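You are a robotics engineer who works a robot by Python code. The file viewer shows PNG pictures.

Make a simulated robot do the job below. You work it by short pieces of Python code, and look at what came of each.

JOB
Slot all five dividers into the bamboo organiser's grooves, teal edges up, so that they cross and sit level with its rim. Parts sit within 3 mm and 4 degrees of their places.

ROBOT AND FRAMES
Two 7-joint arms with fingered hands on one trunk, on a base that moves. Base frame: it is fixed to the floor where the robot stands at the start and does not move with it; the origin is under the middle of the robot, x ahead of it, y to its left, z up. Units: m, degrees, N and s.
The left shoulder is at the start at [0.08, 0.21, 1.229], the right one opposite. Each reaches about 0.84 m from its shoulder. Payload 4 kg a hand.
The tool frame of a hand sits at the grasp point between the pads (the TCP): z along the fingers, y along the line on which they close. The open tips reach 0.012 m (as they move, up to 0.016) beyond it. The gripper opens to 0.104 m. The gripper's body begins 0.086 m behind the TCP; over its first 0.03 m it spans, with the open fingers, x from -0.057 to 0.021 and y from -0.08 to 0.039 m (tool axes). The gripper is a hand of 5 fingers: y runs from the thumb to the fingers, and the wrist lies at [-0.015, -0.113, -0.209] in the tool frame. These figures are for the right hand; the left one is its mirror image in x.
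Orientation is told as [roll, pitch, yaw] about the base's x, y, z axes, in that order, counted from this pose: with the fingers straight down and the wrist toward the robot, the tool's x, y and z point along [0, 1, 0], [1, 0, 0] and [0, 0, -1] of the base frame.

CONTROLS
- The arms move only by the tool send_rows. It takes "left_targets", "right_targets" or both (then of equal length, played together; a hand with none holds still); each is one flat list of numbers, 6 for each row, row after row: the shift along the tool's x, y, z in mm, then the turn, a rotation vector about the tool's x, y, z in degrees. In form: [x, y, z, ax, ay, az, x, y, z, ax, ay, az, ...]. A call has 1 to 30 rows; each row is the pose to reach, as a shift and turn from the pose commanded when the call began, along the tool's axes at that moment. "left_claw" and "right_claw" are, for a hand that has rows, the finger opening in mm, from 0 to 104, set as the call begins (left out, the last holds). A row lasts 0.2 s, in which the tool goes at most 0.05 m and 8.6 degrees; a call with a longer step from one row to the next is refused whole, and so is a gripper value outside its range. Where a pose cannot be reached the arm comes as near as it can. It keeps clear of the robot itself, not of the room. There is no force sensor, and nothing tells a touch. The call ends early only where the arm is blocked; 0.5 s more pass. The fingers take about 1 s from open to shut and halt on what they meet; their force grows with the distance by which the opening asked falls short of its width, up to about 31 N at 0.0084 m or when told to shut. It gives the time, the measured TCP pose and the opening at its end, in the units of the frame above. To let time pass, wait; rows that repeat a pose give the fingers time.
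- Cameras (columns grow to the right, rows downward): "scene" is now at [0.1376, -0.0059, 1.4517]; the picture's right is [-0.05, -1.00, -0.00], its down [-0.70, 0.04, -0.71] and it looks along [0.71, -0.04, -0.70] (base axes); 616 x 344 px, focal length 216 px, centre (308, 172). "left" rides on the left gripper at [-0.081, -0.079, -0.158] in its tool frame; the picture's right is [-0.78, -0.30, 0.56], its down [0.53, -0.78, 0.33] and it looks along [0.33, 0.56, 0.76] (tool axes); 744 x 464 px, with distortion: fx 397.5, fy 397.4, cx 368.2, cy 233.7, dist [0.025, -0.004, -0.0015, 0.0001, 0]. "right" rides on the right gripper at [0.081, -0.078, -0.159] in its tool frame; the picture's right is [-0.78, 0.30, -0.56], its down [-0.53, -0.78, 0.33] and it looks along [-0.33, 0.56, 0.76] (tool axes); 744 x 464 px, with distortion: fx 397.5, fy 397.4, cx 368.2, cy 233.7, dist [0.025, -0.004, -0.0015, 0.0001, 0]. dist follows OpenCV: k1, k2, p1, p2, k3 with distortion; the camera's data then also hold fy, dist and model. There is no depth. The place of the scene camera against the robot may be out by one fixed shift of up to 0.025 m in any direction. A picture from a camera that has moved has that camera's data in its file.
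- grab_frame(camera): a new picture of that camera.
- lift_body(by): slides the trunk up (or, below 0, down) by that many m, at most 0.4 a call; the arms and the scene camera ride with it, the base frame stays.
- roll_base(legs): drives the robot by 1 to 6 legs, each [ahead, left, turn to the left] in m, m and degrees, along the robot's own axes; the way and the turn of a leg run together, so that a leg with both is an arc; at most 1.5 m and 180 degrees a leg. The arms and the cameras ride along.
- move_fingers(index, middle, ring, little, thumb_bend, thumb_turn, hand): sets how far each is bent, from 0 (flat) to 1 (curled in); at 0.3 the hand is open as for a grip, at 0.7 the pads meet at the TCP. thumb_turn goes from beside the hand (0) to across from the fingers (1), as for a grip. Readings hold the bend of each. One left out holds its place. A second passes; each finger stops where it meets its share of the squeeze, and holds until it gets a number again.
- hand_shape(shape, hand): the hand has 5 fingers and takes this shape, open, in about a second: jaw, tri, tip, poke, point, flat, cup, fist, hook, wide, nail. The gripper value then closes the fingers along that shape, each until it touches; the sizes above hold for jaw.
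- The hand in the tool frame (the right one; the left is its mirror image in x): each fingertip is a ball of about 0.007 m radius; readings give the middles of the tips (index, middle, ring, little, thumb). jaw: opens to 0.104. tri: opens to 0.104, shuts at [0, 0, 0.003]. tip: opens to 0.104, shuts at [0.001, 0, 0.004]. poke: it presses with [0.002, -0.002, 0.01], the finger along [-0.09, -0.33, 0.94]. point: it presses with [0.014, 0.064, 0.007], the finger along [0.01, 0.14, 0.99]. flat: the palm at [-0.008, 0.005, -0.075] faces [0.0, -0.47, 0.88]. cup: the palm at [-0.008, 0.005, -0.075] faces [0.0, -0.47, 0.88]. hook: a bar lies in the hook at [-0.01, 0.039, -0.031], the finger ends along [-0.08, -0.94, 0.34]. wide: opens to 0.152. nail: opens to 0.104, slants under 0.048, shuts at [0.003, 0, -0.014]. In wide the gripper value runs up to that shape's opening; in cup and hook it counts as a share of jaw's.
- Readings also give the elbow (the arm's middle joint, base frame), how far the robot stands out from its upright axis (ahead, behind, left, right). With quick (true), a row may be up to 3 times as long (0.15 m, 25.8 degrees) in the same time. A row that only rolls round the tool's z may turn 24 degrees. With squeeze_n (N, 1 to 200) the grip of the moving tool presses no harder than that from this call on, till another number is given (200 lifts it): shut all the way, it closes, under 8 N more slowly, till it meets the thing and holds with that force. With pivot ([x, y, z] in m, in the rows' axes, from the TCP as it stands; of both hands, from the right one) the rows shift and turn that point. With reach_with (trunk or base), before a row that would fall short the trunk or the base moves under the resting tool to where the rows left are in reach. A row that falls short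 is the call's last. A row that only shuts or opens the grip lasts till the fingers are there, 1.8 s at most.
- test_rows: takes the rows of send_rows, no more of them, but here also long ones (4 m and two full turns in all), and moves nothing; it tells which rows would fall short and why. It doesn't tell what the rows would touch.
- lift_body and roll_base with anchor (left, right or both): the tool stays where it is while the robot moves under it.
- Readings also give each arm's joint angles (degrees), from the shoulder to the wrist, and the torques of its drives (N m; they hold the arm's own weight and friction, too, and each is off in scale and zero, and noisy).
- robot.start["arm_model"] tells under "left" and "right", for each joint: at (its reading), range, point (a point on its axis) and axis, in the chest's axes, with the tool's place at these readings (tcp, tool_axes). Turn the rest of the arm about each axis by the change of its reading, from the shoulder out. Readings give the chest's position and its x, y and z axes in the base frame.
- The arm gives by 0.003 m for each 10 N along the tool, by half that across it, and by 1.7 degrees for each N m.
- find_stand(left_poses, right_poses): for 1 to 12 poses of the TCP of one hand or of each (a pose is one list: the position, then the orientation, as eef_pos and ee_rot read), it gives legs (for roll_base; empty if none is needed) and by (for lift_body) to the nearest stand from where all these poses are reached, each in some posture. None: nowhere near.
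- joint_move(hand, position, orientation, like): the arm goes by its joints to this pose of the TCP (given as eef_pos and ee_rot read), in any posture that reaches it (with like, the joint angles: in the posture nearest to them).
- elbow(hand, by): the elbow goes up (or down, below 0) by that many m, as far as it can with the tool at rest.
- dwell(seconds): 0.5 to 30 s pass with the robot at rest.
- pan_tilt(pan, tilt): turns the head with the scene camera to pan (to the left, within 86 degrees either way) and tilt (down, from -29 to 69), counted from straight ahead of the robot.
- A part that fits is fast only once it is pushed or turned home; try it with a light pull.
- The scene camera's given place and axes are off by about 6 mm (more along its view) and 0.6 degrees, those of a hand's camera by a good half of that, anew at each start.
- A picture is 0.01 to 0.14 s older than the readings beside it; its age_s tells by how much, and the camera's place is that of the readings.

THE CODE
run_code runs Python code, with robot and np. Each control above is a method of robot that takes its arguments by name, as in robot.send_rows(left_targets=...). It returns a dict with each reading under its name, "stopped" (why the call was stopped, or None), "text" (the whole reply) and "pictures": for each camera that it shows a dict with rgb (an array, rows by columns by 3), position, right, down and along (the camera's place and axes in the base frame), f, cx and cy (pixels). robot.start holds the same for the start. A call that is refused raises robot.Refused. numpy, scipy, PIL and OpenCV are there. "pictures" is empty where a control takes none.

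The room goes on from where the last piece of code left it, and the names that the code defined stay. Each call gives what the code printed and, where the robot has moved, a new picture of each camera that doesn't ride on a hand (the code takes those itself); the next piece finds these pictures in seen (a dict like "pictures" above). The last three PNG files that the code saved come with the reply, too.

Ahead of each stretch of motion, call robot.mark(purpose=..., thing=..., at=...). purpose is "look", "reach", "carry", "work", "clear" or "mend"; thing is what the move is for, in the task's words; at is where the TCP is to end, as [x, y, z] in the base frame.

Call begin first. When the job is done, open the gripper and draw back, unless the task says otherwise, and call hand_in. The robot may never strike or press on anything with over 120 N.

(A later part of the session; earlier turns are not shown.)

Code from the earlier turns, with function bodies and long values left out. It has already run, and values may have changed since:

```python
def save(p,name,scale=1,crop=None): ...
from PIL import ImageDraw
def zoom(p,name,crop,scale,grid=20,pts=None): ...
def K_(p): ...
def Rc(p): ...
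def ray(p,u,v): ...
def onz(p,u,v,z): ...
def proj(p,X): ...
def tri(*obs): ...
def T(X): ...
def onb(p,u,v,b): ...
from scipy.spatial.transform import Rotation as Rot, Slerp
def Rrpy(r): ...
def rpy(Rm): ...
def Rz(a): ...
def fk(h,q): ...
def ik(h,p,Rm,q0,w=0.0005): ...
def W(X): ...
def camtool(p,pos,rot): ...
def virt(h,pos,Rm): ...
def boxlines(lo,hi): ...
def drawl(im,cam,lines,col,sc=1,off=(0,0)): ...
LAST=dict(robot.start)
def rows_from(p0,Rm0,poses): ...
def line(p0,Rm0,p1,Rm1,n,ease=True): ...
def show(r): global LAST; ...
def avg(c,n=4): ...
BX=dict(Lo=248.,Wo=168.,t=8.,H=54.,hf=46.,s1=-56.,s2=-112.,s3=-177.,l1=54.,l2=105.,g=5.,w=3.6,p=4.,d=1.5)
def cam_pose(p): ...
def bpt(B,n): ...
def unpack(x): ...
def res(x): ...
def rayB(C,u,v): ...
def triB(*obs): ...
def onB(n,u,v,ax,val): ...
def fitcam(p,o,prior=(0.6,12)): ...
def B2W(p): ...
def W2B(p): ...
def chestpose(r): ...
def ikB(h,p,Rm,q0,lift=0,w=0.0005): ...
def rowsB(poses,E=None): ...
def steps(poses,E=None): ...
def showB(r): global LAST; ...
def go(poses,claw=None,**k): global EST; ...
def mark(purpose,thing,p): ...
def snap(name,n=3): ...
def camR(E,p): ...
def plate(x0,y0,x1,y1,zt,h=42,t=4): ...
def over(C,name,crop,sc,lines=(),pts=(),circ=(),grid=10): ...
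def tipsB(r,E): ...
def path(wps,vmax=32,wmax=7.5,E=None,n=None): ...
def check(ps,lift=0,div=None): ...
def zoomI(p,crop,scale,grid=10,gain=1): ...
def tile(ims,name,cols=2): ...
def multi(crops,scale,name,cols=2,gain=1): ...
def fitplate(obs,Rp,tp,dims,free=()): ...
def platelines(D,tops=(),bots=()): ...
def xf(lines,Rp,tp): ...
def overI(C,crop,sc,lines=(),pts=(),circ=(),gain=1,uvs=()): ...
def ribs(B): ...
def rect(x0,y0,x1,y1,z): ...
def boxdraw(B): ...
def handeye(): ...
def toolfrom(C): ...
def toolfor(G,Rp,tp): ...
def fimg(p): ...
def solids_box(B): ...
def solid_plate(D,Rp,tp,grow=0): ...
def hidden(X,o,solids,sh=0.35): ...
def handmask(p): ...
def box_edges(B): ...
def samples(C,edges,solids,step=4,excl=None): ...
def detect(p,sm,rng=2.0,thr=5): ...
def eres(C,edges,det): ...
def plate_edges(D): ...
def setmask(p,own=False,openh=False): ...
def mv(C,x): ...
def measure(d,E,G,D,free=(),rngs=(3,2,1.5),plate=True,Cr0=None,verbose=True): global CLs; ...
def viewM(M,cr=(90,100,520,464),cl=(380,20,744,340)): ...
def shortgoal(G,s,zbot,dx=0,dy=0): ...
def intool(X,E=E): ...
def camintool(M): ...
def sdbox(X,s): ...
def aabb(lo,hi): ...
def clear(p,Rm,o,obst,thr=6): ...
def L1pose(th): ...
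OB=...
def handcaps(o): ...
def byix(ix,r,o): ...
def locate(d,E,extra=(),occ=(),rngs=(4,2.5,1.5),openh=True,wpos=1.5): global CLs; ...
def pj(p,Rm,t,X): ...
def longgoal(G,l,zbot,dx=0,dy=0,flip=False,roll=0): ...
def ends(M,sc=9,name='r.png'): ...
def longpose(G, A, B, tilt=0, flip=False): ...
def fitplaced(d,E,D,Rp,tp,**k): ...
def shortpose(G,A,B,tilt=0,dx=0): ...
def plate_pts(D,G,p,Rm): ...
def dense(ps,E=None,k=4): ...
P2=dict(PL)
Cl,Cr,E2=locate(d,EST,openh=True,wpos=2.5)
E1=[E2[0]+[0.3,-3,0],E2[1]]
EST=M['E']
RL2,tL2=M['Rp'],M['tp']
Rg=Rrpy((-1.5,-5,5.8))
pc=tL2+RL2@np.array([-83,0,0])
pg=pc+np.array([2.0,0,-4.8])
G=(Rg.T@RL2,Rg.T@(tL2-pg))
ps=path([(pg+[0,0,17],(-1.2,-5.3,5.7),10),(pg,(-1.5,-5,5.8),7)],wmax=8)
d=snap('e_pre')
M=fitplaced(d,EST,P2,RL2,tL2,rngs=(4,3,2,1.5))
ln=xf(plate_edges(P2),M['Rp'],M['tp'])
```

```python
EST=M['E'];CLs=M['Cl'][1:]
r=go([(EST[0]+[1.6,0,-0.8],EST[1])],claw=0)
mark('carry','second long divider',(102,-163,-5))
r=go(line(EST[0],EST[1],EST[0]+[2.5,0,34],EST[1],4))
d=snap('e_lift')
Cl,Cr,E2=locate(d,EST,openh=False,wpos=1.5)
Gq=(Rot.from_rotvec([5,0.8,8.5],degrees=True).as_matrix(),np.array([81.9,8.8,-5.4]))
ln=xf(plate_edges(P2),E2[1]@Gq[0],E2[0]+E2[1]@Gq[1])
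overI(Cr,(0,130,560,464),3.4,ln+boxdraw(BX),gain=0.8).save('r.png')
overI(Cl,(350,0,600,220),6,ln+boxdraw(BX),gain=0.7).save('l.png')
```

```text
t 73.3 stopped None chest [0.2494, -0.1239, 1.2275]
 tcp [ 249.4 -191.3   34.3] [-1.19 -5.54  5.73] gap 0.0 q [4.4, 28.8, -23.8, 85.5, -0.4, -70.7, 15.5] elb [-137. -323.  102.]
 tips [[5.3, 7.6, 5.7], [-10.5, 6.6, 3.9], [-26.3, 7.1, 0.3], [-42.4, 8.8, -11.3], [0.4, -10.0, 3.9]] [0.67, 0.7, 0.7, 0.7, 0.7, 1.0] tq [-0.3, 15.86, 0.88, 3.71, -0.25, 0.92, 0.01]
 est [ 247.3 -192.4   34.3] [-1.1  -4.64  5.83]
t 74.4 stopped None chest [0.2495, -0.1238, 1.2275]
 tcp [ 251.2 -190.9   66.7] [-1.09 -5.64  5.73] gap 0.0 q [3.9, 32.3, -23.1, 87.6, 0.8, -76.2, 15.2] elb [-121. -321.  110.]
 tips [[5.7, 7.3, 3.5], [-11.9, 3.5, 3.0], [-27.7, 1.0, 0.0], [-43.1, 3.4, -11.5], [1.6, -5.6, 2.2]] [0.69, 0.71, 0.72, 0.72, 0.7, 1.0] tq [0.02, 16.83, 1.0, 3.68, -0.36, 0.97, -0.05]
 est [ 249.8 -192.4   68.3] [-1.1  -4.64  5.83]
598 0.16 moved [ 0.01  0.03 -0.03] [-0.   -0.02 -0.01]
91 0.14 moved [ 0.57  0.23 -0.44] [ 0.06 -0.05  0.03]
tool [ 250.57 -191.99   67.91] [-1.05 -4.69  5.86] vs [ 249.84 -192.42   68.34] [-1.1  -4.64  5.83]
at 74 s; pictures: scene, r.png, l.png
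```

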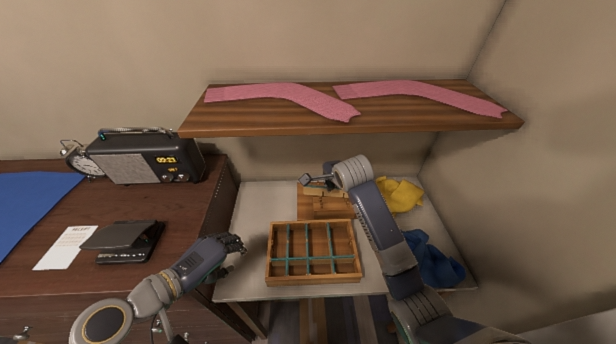

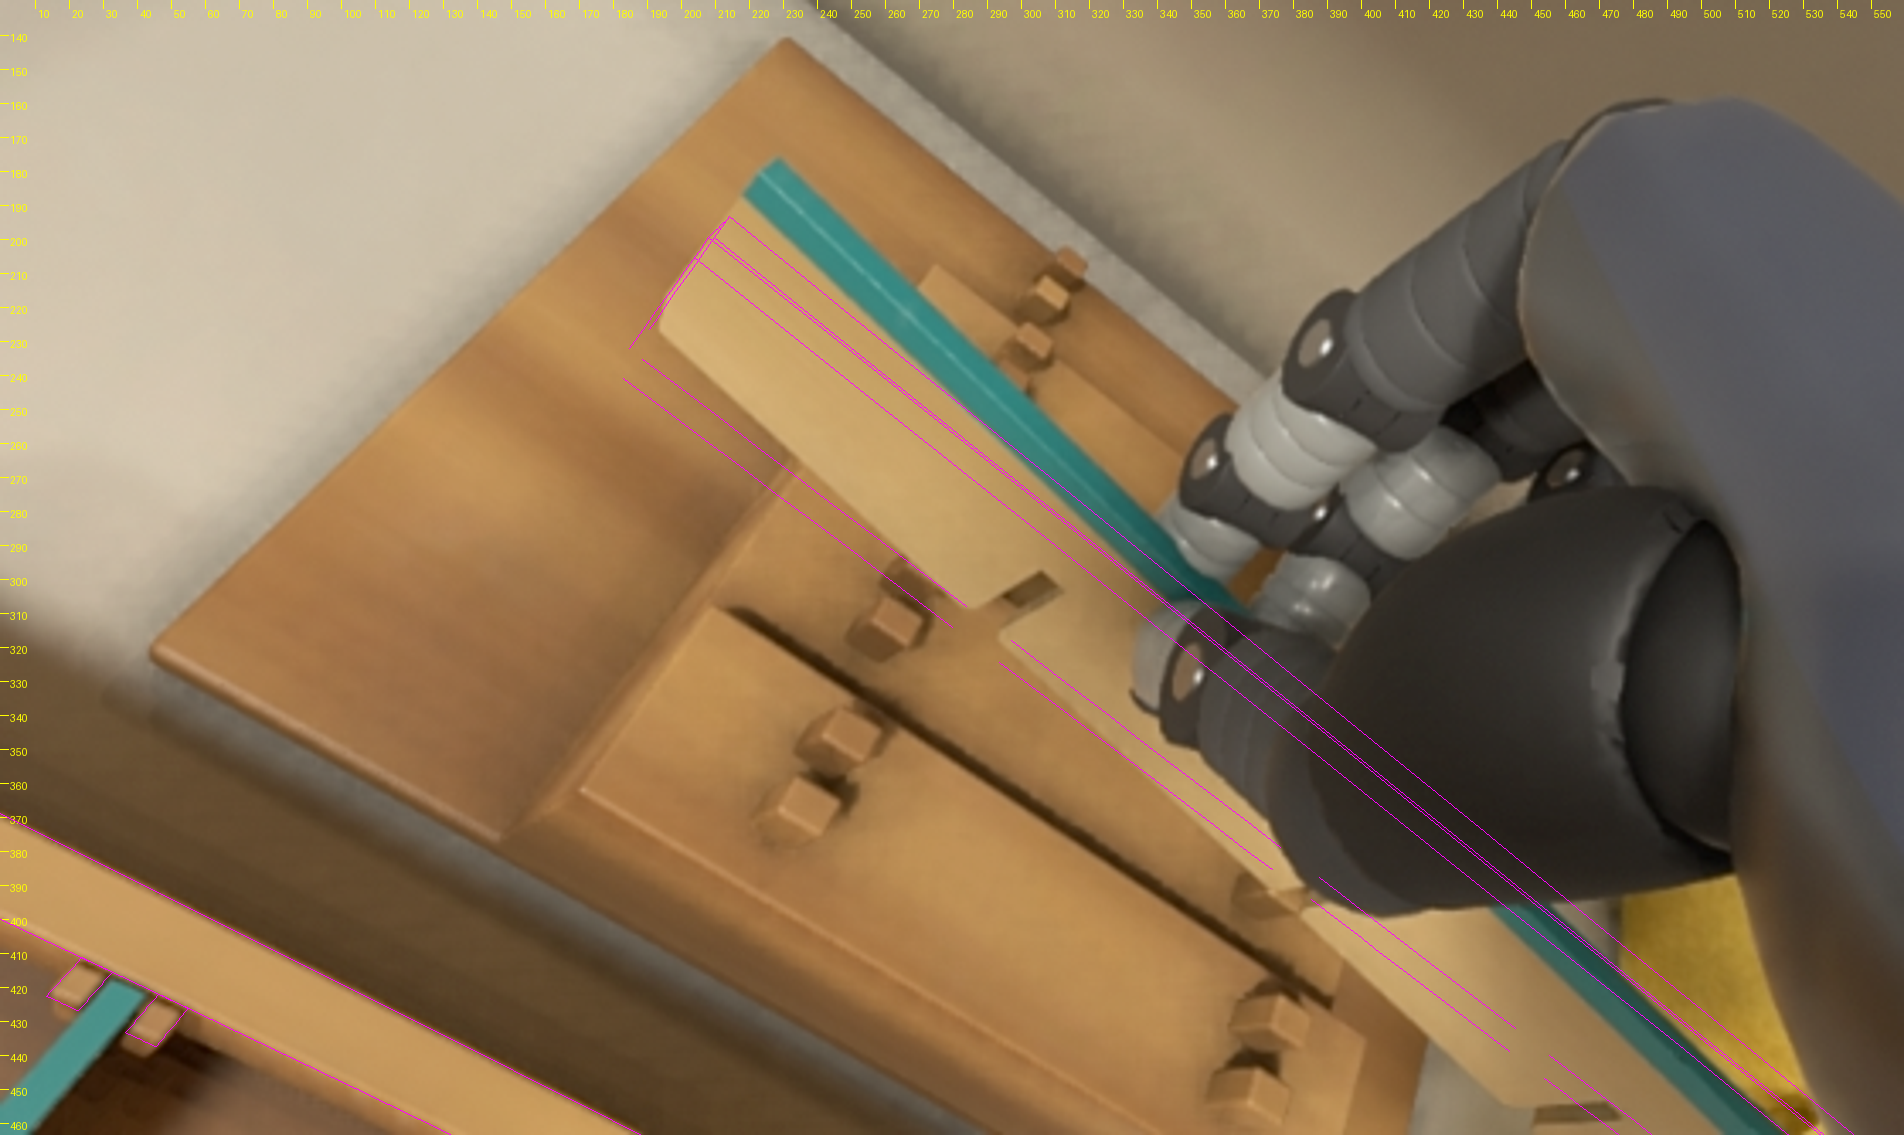

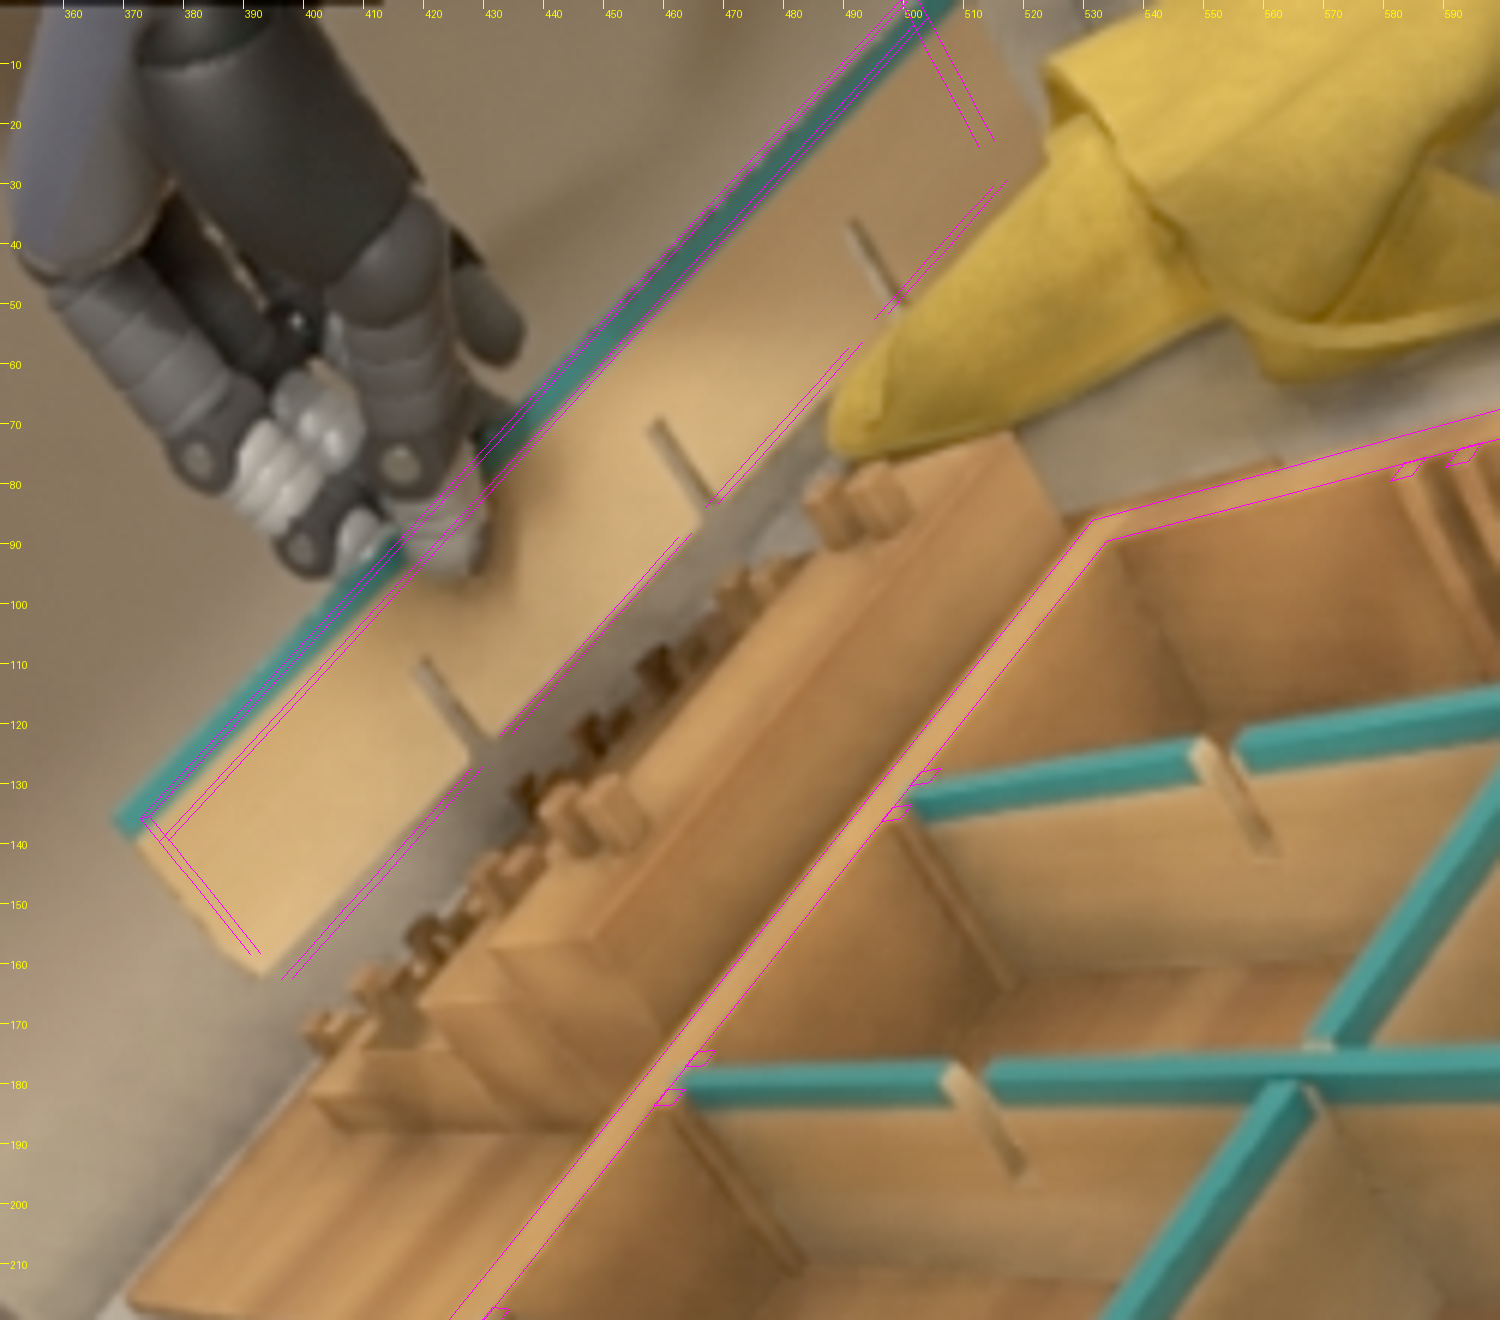

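```python
Rp,tp=E2[1]@Gq[0],E2[0]+E2[1]@Gq[1]
obs=[(Cr,lambda D:(0,2,0),(228.5,175.5)),(Cr,lambda D:(0,-2,0),(222,181)),(Cr,lambda D:(0,-2,D['ht']),(217.5,186.5)),
     (Cr,lambda D:(-D['cx'],-2,D['h']),(193,226.5)),(Cr,lambda D:(-64.6-3.5,-2,D['h']),(293,317)),(Cr,lambda D:(-189+3.5,-2,D['h']),(442,454)),
     (Cl,lambda D:(0,2,0),(367.5,136)),(Cl,lambda D:(-D['cx'],-2,D['h']),(393,162)),(Cl,lambda D:(-189,-2,D['h']),(499,50)),(Cl,lambda D:(-131.5,-2,D['h']),(467.5,84.5))]
Rp2,tp2,_=fitplate(obs,Rp,tp,P2)
G=(E2[1].T@Rp2,E2[1].T@(tp2-E2[0]))
M=measure(d,E2,G,P2)
viewM(M,cr=(0,130,560,464),cl=(350,0,744,220))
```

```text
res [-0.1  0.1  0.1 -0.7 -0.3  0.5  0.1 -0.1  0.3  0.4  0.4  0.2 -0.2  0.  -0.   0.3 -0.   1.1 -0.3 -0. ]
n [597, 91, 227, 323] med [0.15, 0.14, 0.13, 0.08]
left cam moved [-0.02 -0.01 -0.  ] [ 0.   -0.02  0.  ]
tool [ 250.57 -192.32   67.78] [-0.82 -4.69  5.82] vs [ 250.57 -191.99   67.91] [-1.05 -4.69  5.86]
plate rpy [ 0.27  3.34 -8.05] {} grip [ 8.05  0.91 13.84] [81.35 19.38 -5.88]
  A top [ 261.14 -109.39   74.07]
  A bot [ 258.78 -108.86   32.64]
  B top [ 227.91 -344.04   72.97]
  B bot [ 225.54 -343.52   31.54]
at 74 s; pictures: r.png, l.png
```

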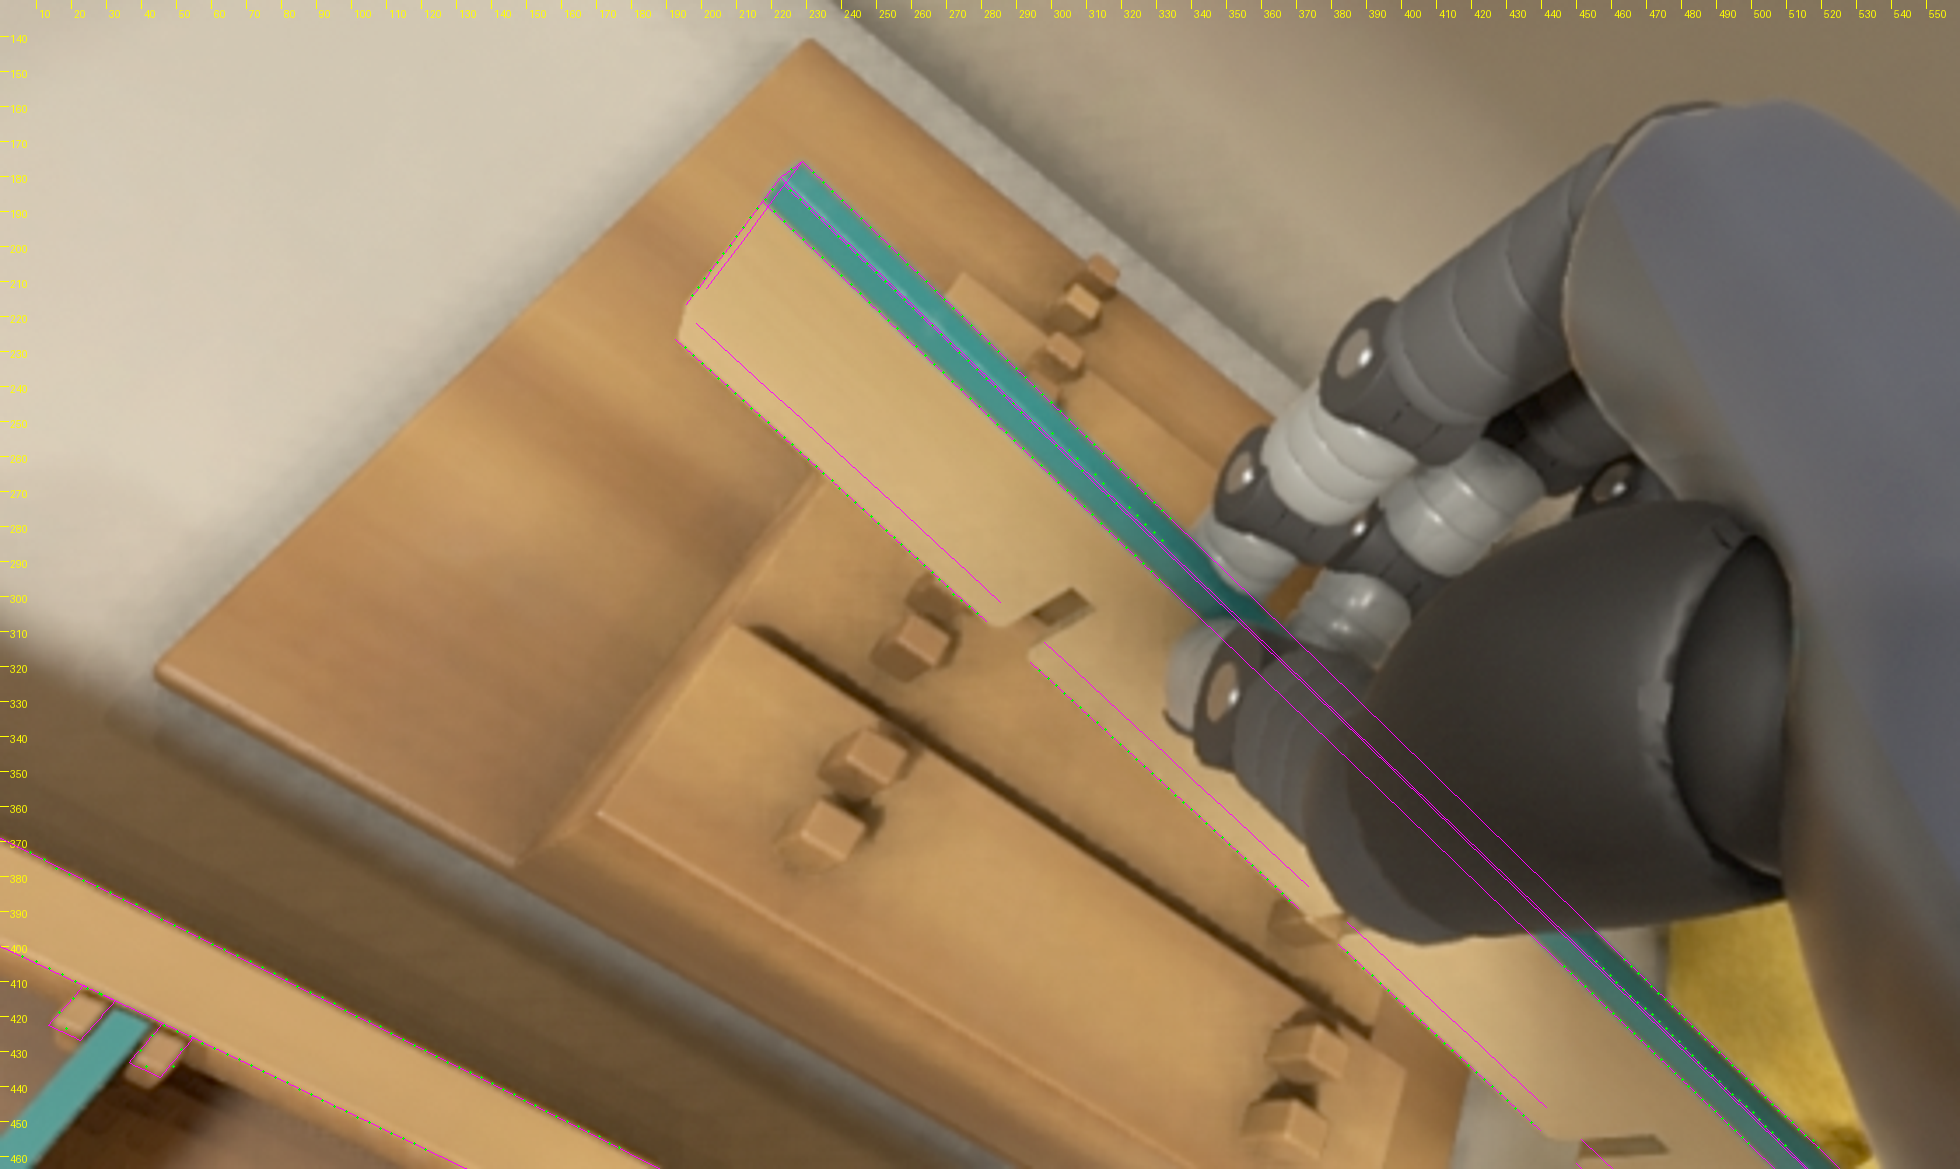

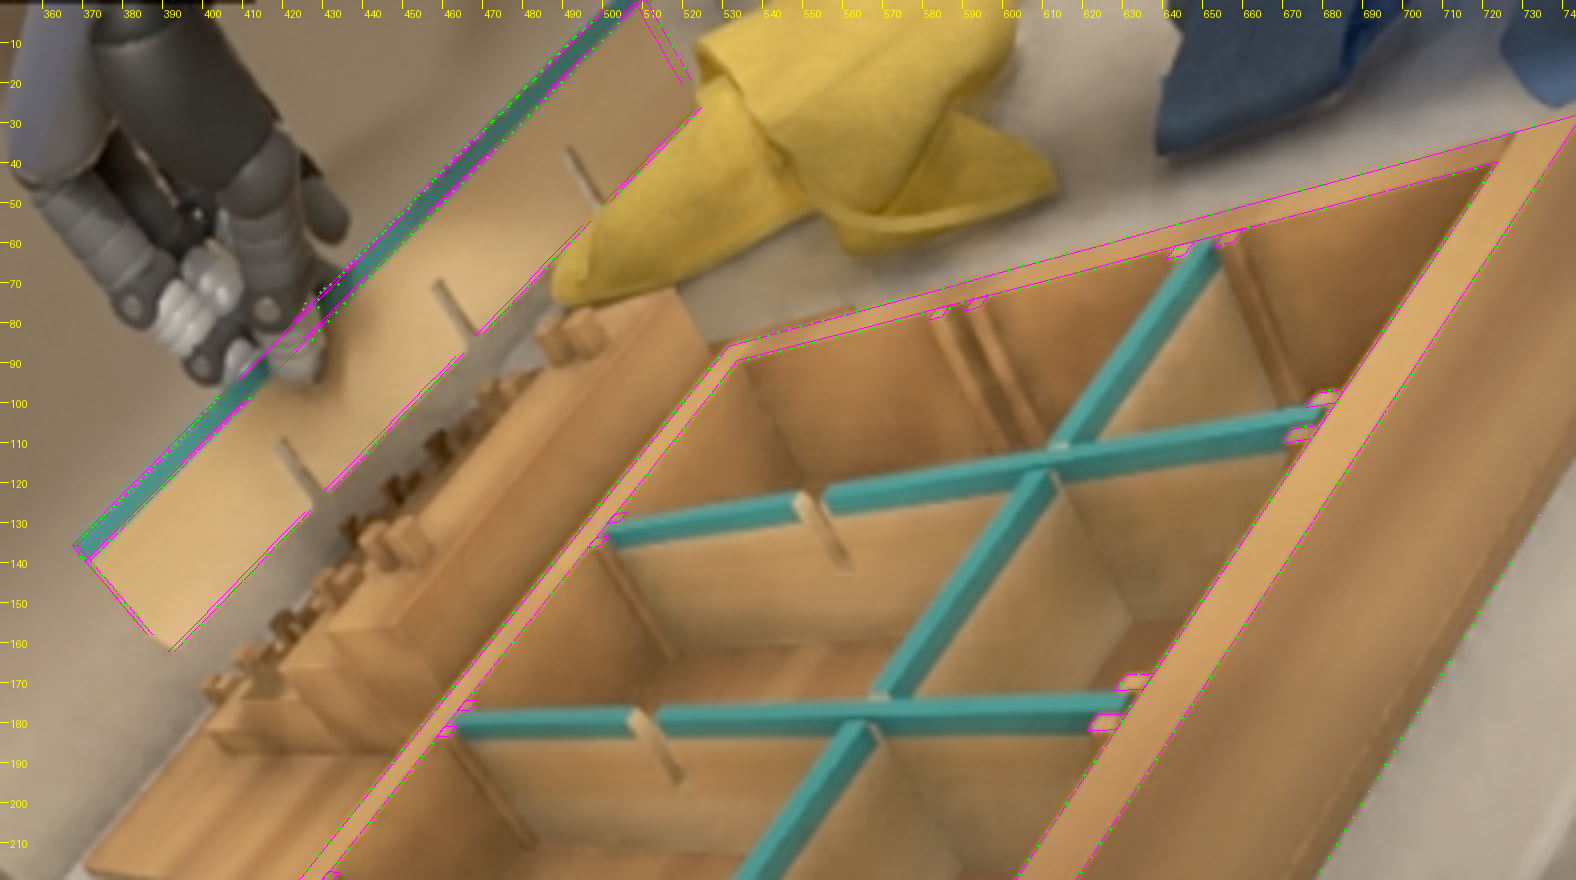

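```python
G=M['G'];EST=M['E'];CLs=M['Cl'][1:]
for zb in (8,-41.5):
    g=longgoal(G,'l2',zb,flip=True);print(g[0].round(1),rpy(g[1]).round(1))
    for lift in (-0.04,0,0.04,0.08):
        q,e,pts=ikB('right',g[0],g[1],[2,66,-69,48,85,-110,-132],lift);print(lift,q.round(),round(e,4),pts[3].round(),pts[4].round(),pts[5].round())
g=longgoal(G,'l2',8,flip=True);rg=rpy(g[1]);rg[2]%=360
wps=[((228,-188,72),(-0.5,-7,16),22),((165,-178,72),(-0.5,-8,52)),((120,-170,70),(-0.5,-8,100)),((108,-166,62),(-0.3,-7.5,135)),((105,-164,49),(0,-7.5,168)),(g[0],rg)]
ps=path(wps,wmax=8);print(len(ps))
check(ps)
gs=longgoal(G,'l2',-41.5,flip=True)
t=robot.test_rows(right_targets=rowsB(ps+[gs]));print(t['text'])
```

```text
[ 104.5 -162.8   43.7] [  -1.9   -7.9 -166. ]
-0.04 [   1.   85. -106.   42.  121. -115. -151.] 0.0001 [  34. -326.  312.] [  90. -251.  286.] [ 239. -121.  236.]
0 [   0.   78.  -98.   38.  110. -115. -153.] 0.0001 [  28. -321.  312.] [  87. -246.  288.] [ 239. -121.  236.]
0.04 [  -2.   71.  -89.   32.   98. -115. -156.] 0.0001 [  18. -309.  314.] [  82. -238.  292.] [ 239. -121.  236.]
0.08 [  -7.   64.  -75.   23.   81. -115. -162.] 0.0001 [   3. -287.  320.] [  74. -222.  298.] [ 239. -121.  236.]
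[ 104.5 -162.8   -5.8] [  -1.9   -7.9 -166. ]
-0.04 [  -0.   76.  -96.   37.  107. -115. -154.] 0.0001 [  26. -319.  263.] [  86. -245.  239.] [ 239. -121.  186.]
0 [  -3.   69.  -86.   30.   94. -115. -157.] 0.0001 [  15. -305.  266.] [  80. -235.  243.] [ 239. -121.  186.]
0.04 [  -8.   64.  -75.   21.   81. -113. -164.] 0.0001 [   2. -281.  278.] [  73. -218.  254.] [ 239. -121.  186.]
0.08 [ -16.   63.  -82.    6.   87. -108. -172.] 0.0101 [  -5. -245.  316.] [  69. -193.  277.] [ 237. -121.  188.]
24
[ 233. -189.   72.] [-1. -7. 13.] q [  7.  30. -23.  92.   8. -75.   6.] 0.0 wr [ 103. -234.  266.] shelf gap 49 
[ 218. -186.   72.] [-0. -7. 21.] q [  9.  28. -23.  94.  14. -75.  -3.] 0.0 wr [  93. -249.  265.] shelf gap 57 
[ 202. -184.   72.] [-1. -8. 29.] q [ 12.  26. -23.  96.  21. -76. -12.] 0.0 wr [  86. -263.  264.] shelf gap 62 
[ 188. -182.   72.] [-1. -8. 37.] q [ 14.  25. -23.  97.  28. -78. -21.] 0.0 wr [  83. -277.  264.] shelf gap 65 
[ 175. -180.   72.] [-1. -8. 45.] q [ 16.  25. -23.  97.  34. -81. -29.] 0.0 wr [  84. -289.  264.] shelf gap 64 
[ 164. -178.   72.] [-0. -8. 53.] q [ 17.  26. -23.  96.  40. -84. -37.] 0.0 wr [  89. -298.  264.] shelf gap 61 
[ 155. -176.   72.] [-1. -8. 61.] q [ 18.  27. -23.  94.  45. -88. -44.] 0.0 wr [  97. -306.  263.] shelf gap 55 
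[ 146. -175.   72.] [-1. -8. 68.] q [ 19.  29. -23.  92.  50. -91. -50.] 0.0 wr [ 106. -311.  263.] shelf gap 49 
[ 138. -174.   71.] [-1. -8. 76.] q [ 19.  31. -23.  89.  54. -95. -56.] 0.0 wr [ 117. -314.  263.] shelf gap 43 
[ 131. -172.   71.] [-1. -8. 84.] q [ 19.  33. -24.  86.  58. -99. -62.] 0.0 wr [ 129. -314.  263.] shelf gap 37 
[ 125. -171.   71.] [-1. -8. 92.] q [  18.   35.  -25.   83.   61. -102.  -67.] 0.0 wr [ 143. -312.  262.] shelf gap 33 
[ 120. -170.   70.] [ -1.  -8. 100.] q [  18.   38.  -26.   79.   64. -105.  -73.] 0.0 wr [ 157. -307.  262.] shelf gap 32 
[ 116. -169.   69.] [ -0.  -8. 108.] q [  16.   40.  -27.   75.   66. -108.  -79.] 0.0 wr [ 172. -300.  261.] shelf gap 32 
[ 113. -168.   67.] [ -0.  -8. 116.] q [  15.   43.  -28.   71.   68. -111.  -84.] 0.0 wr [ 186. -289.  259.] shelf gap 34 
[ 111. -167.   65.] [ -0.  -8. 123.] q [  14.   46.  -30.   67.   69. -114.  -90.] 0.0 wr [ 199. -277.  258.] shelf gap 35 
[ 109. -166.   63.] [ -0.  -8. 131.] q [  14.   49.  -36.   62.   73. -115.  -96.] 0.0 wr [ 211. -262.  256.] shelf gap 37 
[ 107. -166.   61.] [ -0.  -7. 139.] q [  14.   54.  -44.   58.   79. -115. -102.] 0.0 wr [ 222. -247.  253.] shelf gap 40 
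[ 106. -165.   57.] [ -0.  -7. 147.] q [  14.   58.  -52.   54.   84. -115. -108.] 0.0 wr [ 231. -229.  250.] shelf gap 43 
[ 106. -165.   54.] [ -0.  -7. 155.] q [  12.   62.  -60.   50.   89. -115. -115.] 0.0 wr [ 238. -211.  247.] shelf gap 46 
[ 105. -164.   51.] [ -0.  -7. 163.] q [  10.   66.  -68.   46.   94. -115. -123.] 0.0 wr [ 243. -192.  243.] shelf gap 50 
[ 105. -164.   48.] [ -0.  -8. 170.] q [   8.   70.  -77.   43.   99. -115. -130.] 0.0 wr [ 245. -172.  241.] shelf gap 52 
[ 105. -163.   46.] [ -0.  -8. 178.] q [   5.   73.  -84.   41.  103. -115. -138.] 0.0 wr [ 245. -154.  239.] shelf gap 54 
[ 105. -163.   45.] [  -1.   -8. -174.] q [   3.   75.  -92.   39.  107. -115. -145.] 0.0 wr [ 243. -137.  237.] shelf gap 56 
[ 104. -163.   44.] [  -2.   -8. -166.] q [   0.   78.  -98.   38.  110. -115. -153.] 0.0 wr [ 239. -121.  236.] shelf gap 57 
every row is in reach
right fingertips at the last pose, as now bent (base frame): [[0.686, -0.017, 0.841], [0.679, 0.0, 0.842], [0.672, 0.015, 0.845], [0.662, 0.026, 0.857], [0.695, -0.005, 0.841]]
at 74 s; pictures: scene
```

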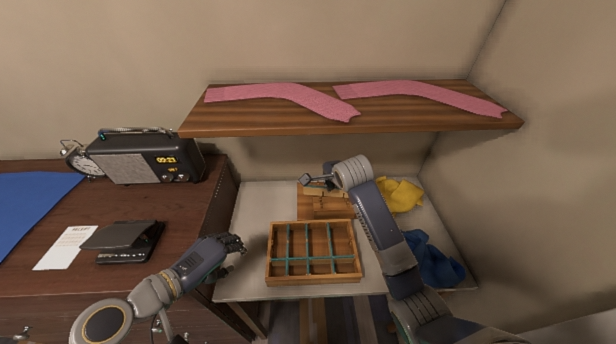

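```python
S=avg('scene',3)
print(S.keys() if isinstance(S,dict) else type(S))
def sceneproj(p,XB):
    X=np.array([B2W(x) for x in np.atleast_2d(XB)])-np.array(p['position'])
    z=X@np.array(p['along']);return np.c_[p['cx']+p['f']*(X@np.array(p['right']))/z,p['cy']+p['f']*(X@np.array(p['down']))/z],z*1000
def armpts(r):
    c,A=chestpose(r);return np.array([W2B(A@x+c) for x in fk('right',np.array(r['right_joint angles']))[2]])
def sceneview(S,r,crop=(230,70,560,344),sc=5,rad=40,name='s.png'):
    im=zoomI(S,crop,sc,10,0.8);dr=ImageDraw.Draw(im);off=np.array(crop[:2]);P=armpts(r)
    for X in list(np.linspace(P[4],P[5],4))+[P[3]]:
        uv,z=sceneproj(S,X);x,y=(uv[0]-off+0.5)*sc;rr=rad*S['f']/z[0]*sc;dr.ellipse([x-rr,y-rr,x+rr,y+rr],outline=(255,0,0));dr.ellipse([x-2,y-2,x+2,y+2],fill=(255,0,0))
    uv,_=sceneproj(S,np.array([(160,100,329),(160,-500,329)]));dr.line([tuple(x) for x in (uv-off+0.5)*sc],fill=(0,255,0))
    for a,b in boxdraw(BX)[:8]:
        uv,_=sceneproj(S,np.array([a,b]));dr.line([tuple(x) for x in (uv-off+0.5)*sc],fill=(255,0,255))
    im.save(name);print(P.round())
sceneview(S,LAST)
print(W2B(np.array(S['position'])))
```

```text
dict_keys(['position', 'right', 'down', 'along', 'f', 'cx', 'cy', 'age_s', 'rgb', 'f32'])
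[[-265. -304.  444.]
 [-265. -304.  374.]
 [-217. -307.  298.]
 [-121. -320.  111.]
 [ -52. -286.  172.]
 [ 115. -215.  265.]
 [ 162. -212.  213.]]
[-208.3424  -99.245   598.1247]
at 74 s; pictures: s.png
```

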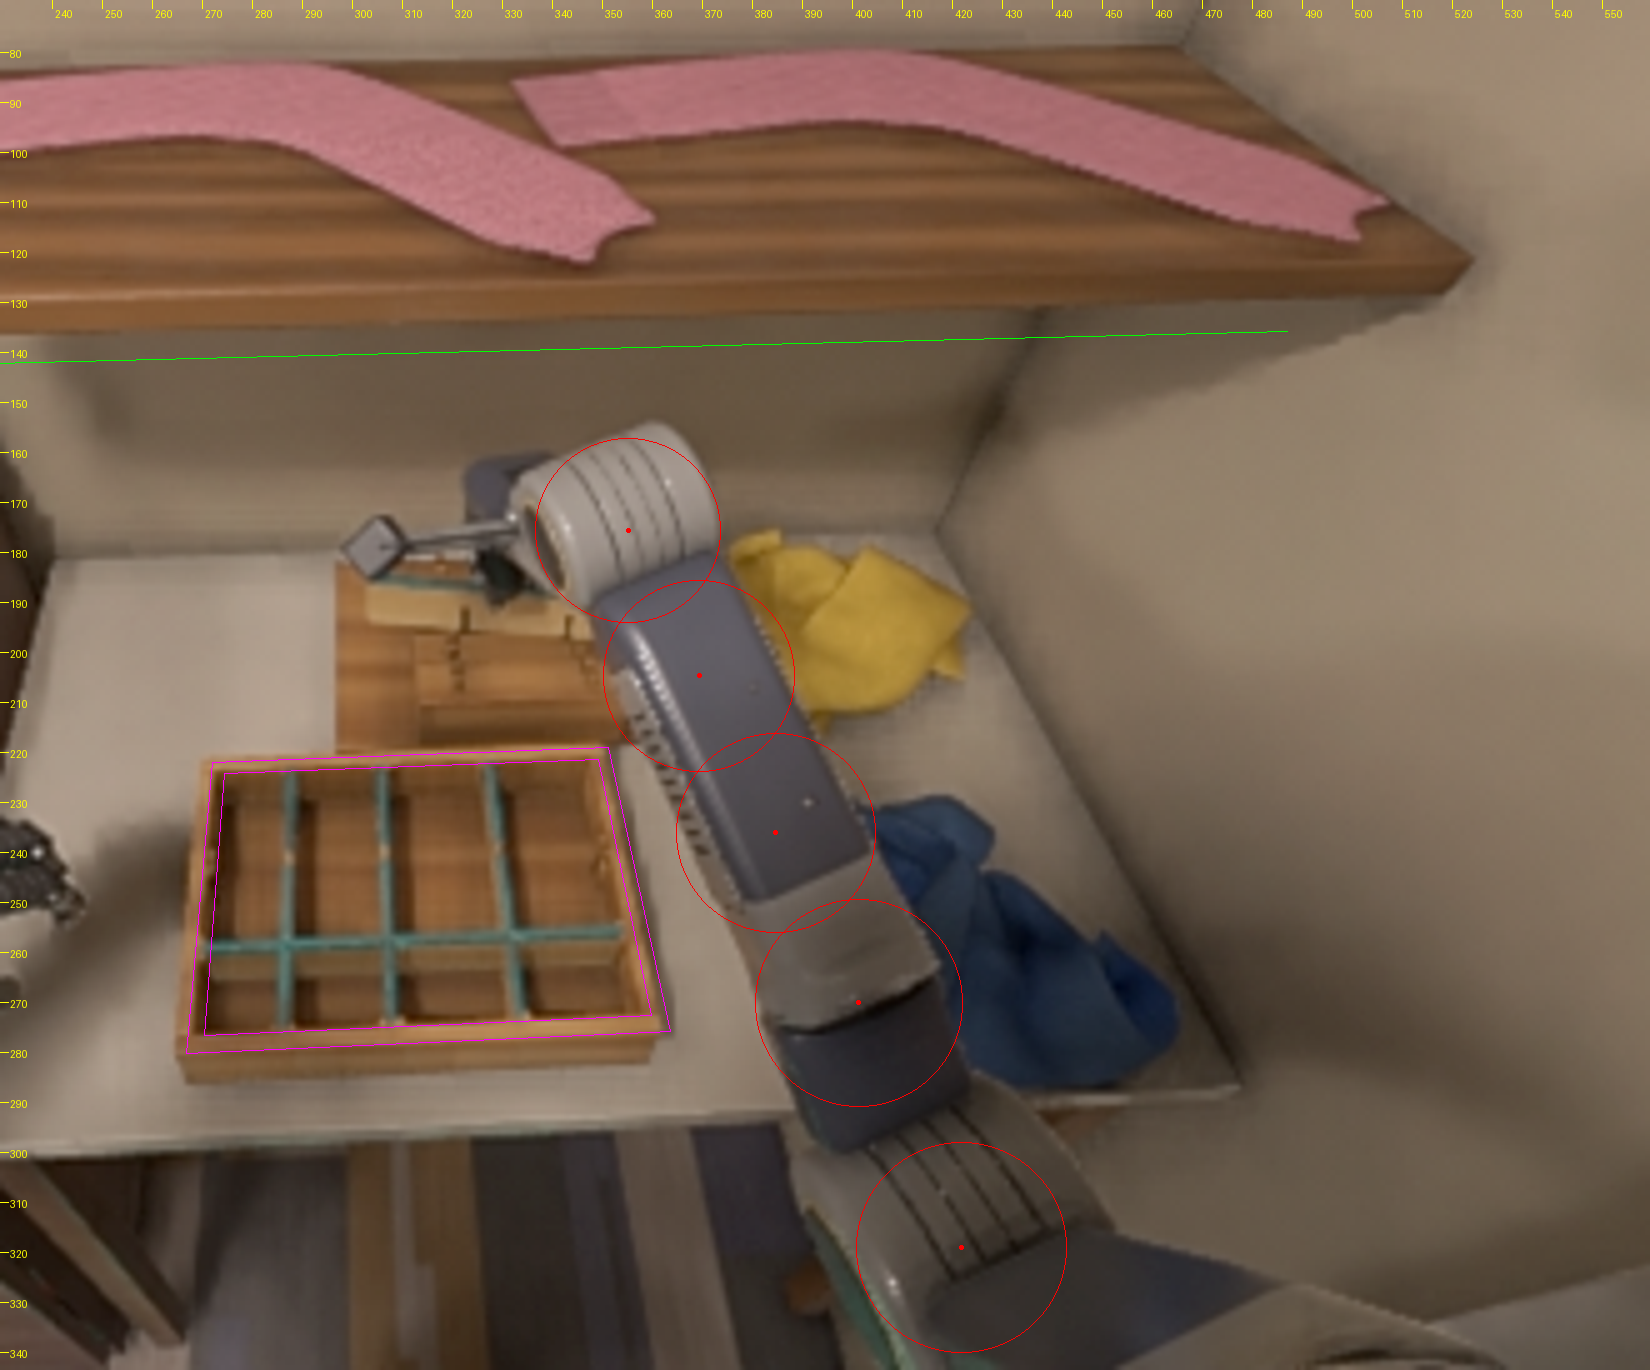

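```python
wps=[((228,-188,71),(-0.8,-7,15),22),((160,-178,70),(-1,-8,52)),((114,-170,68),(-1.2,-8,100)),((106,-166,61),(-1.4,-7,135)),((104.5,-164,49),(-1.6,-6.5,168)),(g[0],rg)]
ps=path(wps,wmax=8)
for p,Rm in dense(ps,k=2):
    X=plate_pts(P2,G,p,Rm)
    print(p.round(),round(rpy(Rm)[2]),'low',X[:,2].min().round(1),{k:round(float(sdbox(X,s).min()),1) for k,s in OB.items() if k!='L2' and sdbox(X,s).min()<20})
print(OB['block'])
```

```text
[ 241. -190.   69.] 10 low 32.1 {}
[ 232. -189.   71.] 13 low 33.0 {}
[ 223. -187.   71.] 17 low 32.9 {}
[ 215. -186.   71.] 21 low 32.9 {}
[ 207. -185.   71.] 25 low 32.7 {}
[ 199. -184.   71.] 29 low 32.6 {}
[ 191. -182.   71.] 33 low 32.5 {}
[ 184. -181.   71.] 37 low 32.3 {}
[ 177. -180.   70.] 41 low 32.2 {}
[ 170. -180.   70.] 45 low 32.1 {}
[ 165. -179.   70.] 49 low 32.0 {}
[ 159. -178.   70.] 53 low 31.9 {}
[ 154. -177.   70.] 57 low 31.9 {}
[ 149. -176.   70.] 61 low 31.8 {}
[ 145. -176.   70.] 64 low 31.7 {}
[ 140. -175.   69.] 68 low 31.6 {}
[ 136. -174.   69.] 72 low 31.5 {}
[ 131. -174.   69.] 76 low 31.4 {}
[ 128. -173.   69.] 80 low 31.3 {}
[ 124. -172.   69.] 84 low 31.2 {}
[ 121. -172.   69.] 88 low 31.0 {}
[ 118. -171.   69.] 92 low 30.9 {}
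[ 116. -171.   68.] 96 low 30.7 {}
[ 114. -170.   68.] 100 low 30.5 {}
[ 113. -170.   68.] 104 low 30.1 {}
[ 111. -169.   67.] 108 low 29.8 {'block': 19.8}
[ 110. -168.   66.] 112 low 29.2 {'block': 19.2}
[ 109. -168.   66.] 115 low 28.6 {'block': 18.6}
[ 108. -168.   65.] 119 low 27.9 {'block': 18.0}
[ 108. -167.   64.] 123 low 27.2 {'block': 17.9}
[ 107. -167.   63.] 127 low 26.3 {}
[ 106. -166.   62.] 131 low 25.5 {}
[ 106. -166.   61.] 135 low 24.5 {}
[ 106. -166.   60.] 139 low 23.5 {}
[ 105. -165.   58.] 143 low 22.2 {}
[ 105. -165.   57.] 147 low 20.8 {}
[ 105. -165.   55.] 151 low 19.3 {'box': 19.4}
[ 105. -165.   54.] 155 low 17.8 {'box': 17.9}
[ 105. -164.   52.] 159 low 16.4 {'box': 16.4}
[ 105. -164.   51.] 163 low 14.9 {'box': 15.0}
[ 105. -164.   50.] 167 low 13.8 {'box': 13.9}
[ 104. -164.   48.] 170 low 12.6 {'box': 13.0}
[ 104. -164.   47.] 174 low 11.7 {'box': 14.4}
[ 104. -163.   47.] 178 low 10.7 {}
[ 104. -163.   46.] -178 low 10.0 {}
[ 104. -163.   45.] -174 low 9.2 {}
[ 104. -163.   44.] -170 low 8.6 {}
[ 104. -163.   44.] -166 low 8.0 {}
(array([[1., 0., 0.],
       [0., 1., 0.],
       [0., 0., 1.]]), array([0., 0., 0.]), array([ 206.3, -279. ,  -48. ]), array([ 238. , -141. ,   10.3]))
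at 74 s; pictures: none, as the robot has not moved
```

```python
k=[i for i,(p,Rm) in enumerate(ps) if 150<rpy(Rm)[2]<160][0]
rest=ps[k+1:]
mark('carry','second long divider',gs[0])
r=go(ps[:k+1])
S=avg('scene',2);sceneview(S,LAST,crop=(180,60,560,344),sc=4.5,rad=35)
def shelfgap(P):
    X=np.linspace(P[4],P[5],40);return round(float(np.hypot(np.maximum(0,160-X[:,0]),np.maximum(0,329-X[:,2])).min()-36),1)
print('gap',shelfgap(armpts(LAST)))
d=snap('e_mid')
Cl,Cr,E2=locate(d,EST,openh=False,wpos=2.5)
ln=xf(plate_edges(P2),E2[1]@G[0],E2[0]+E2[1]@G[1])
overI(Cr,(0,0,744,464),2.5,ln+boxdraw(BX),gain=0.8).save('r.png')
overI(Cl,(300,0,744,340),4,ln+boxdraw(BX),gain=0.7).save('l.png')
```

```text
t 78.6 stopped None chest [0.2513, -0.1223, 1.226]
 tcp [ 105.6 -163.3   49.5] [ -1.38  -6.06 154.82] gap 0.0 q [14.4, 60.5, -60.8, 54.3, 88.9, -113.3, -114.2] elb [ -19. -382.  217.]
 tips [[6.1, 7.4, 4.4], [-10.3, 3.8, 3.1], [-27.1, 1.4, -0.4], [-43.1, 3.4, -11.5], [1.6, -5.6, 2.2]] [0.68, 0.71, 0.72, 0.72, 0.7, 1.0] tq [0.37, 18.88, 2.64, 2.16, 0.77, -0.33, -0.05]
 est [ 104.8 -164.7   53.7] [ -1.51  -6.61 154.76]
[[-263. -303.  443.]
 [-263. -303.  373.]
 [-187. -322.  328.]
 [ -18. -381.  216.]
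 [  55. -318.  235.]
 [ 229. -212.  246.]
 [ 186. -190.  195.]]
gap 46.6
516 0.15 moved [ 0.11  0.05 -0.14] [-0.01  0.03  0.01]
367 0.34 moved [-3.96  3.92 -0.09] [-0.52 -0.8   0.01]
tool [ 102.87 -162.12   51.89] [ -1.38  -5.67 154.75] vs [ 104.8  -164.7    53.65] [ -1.51  -6.61 154.76]
at 79 s; pictures: scene, s.png, r.png, l.png
```

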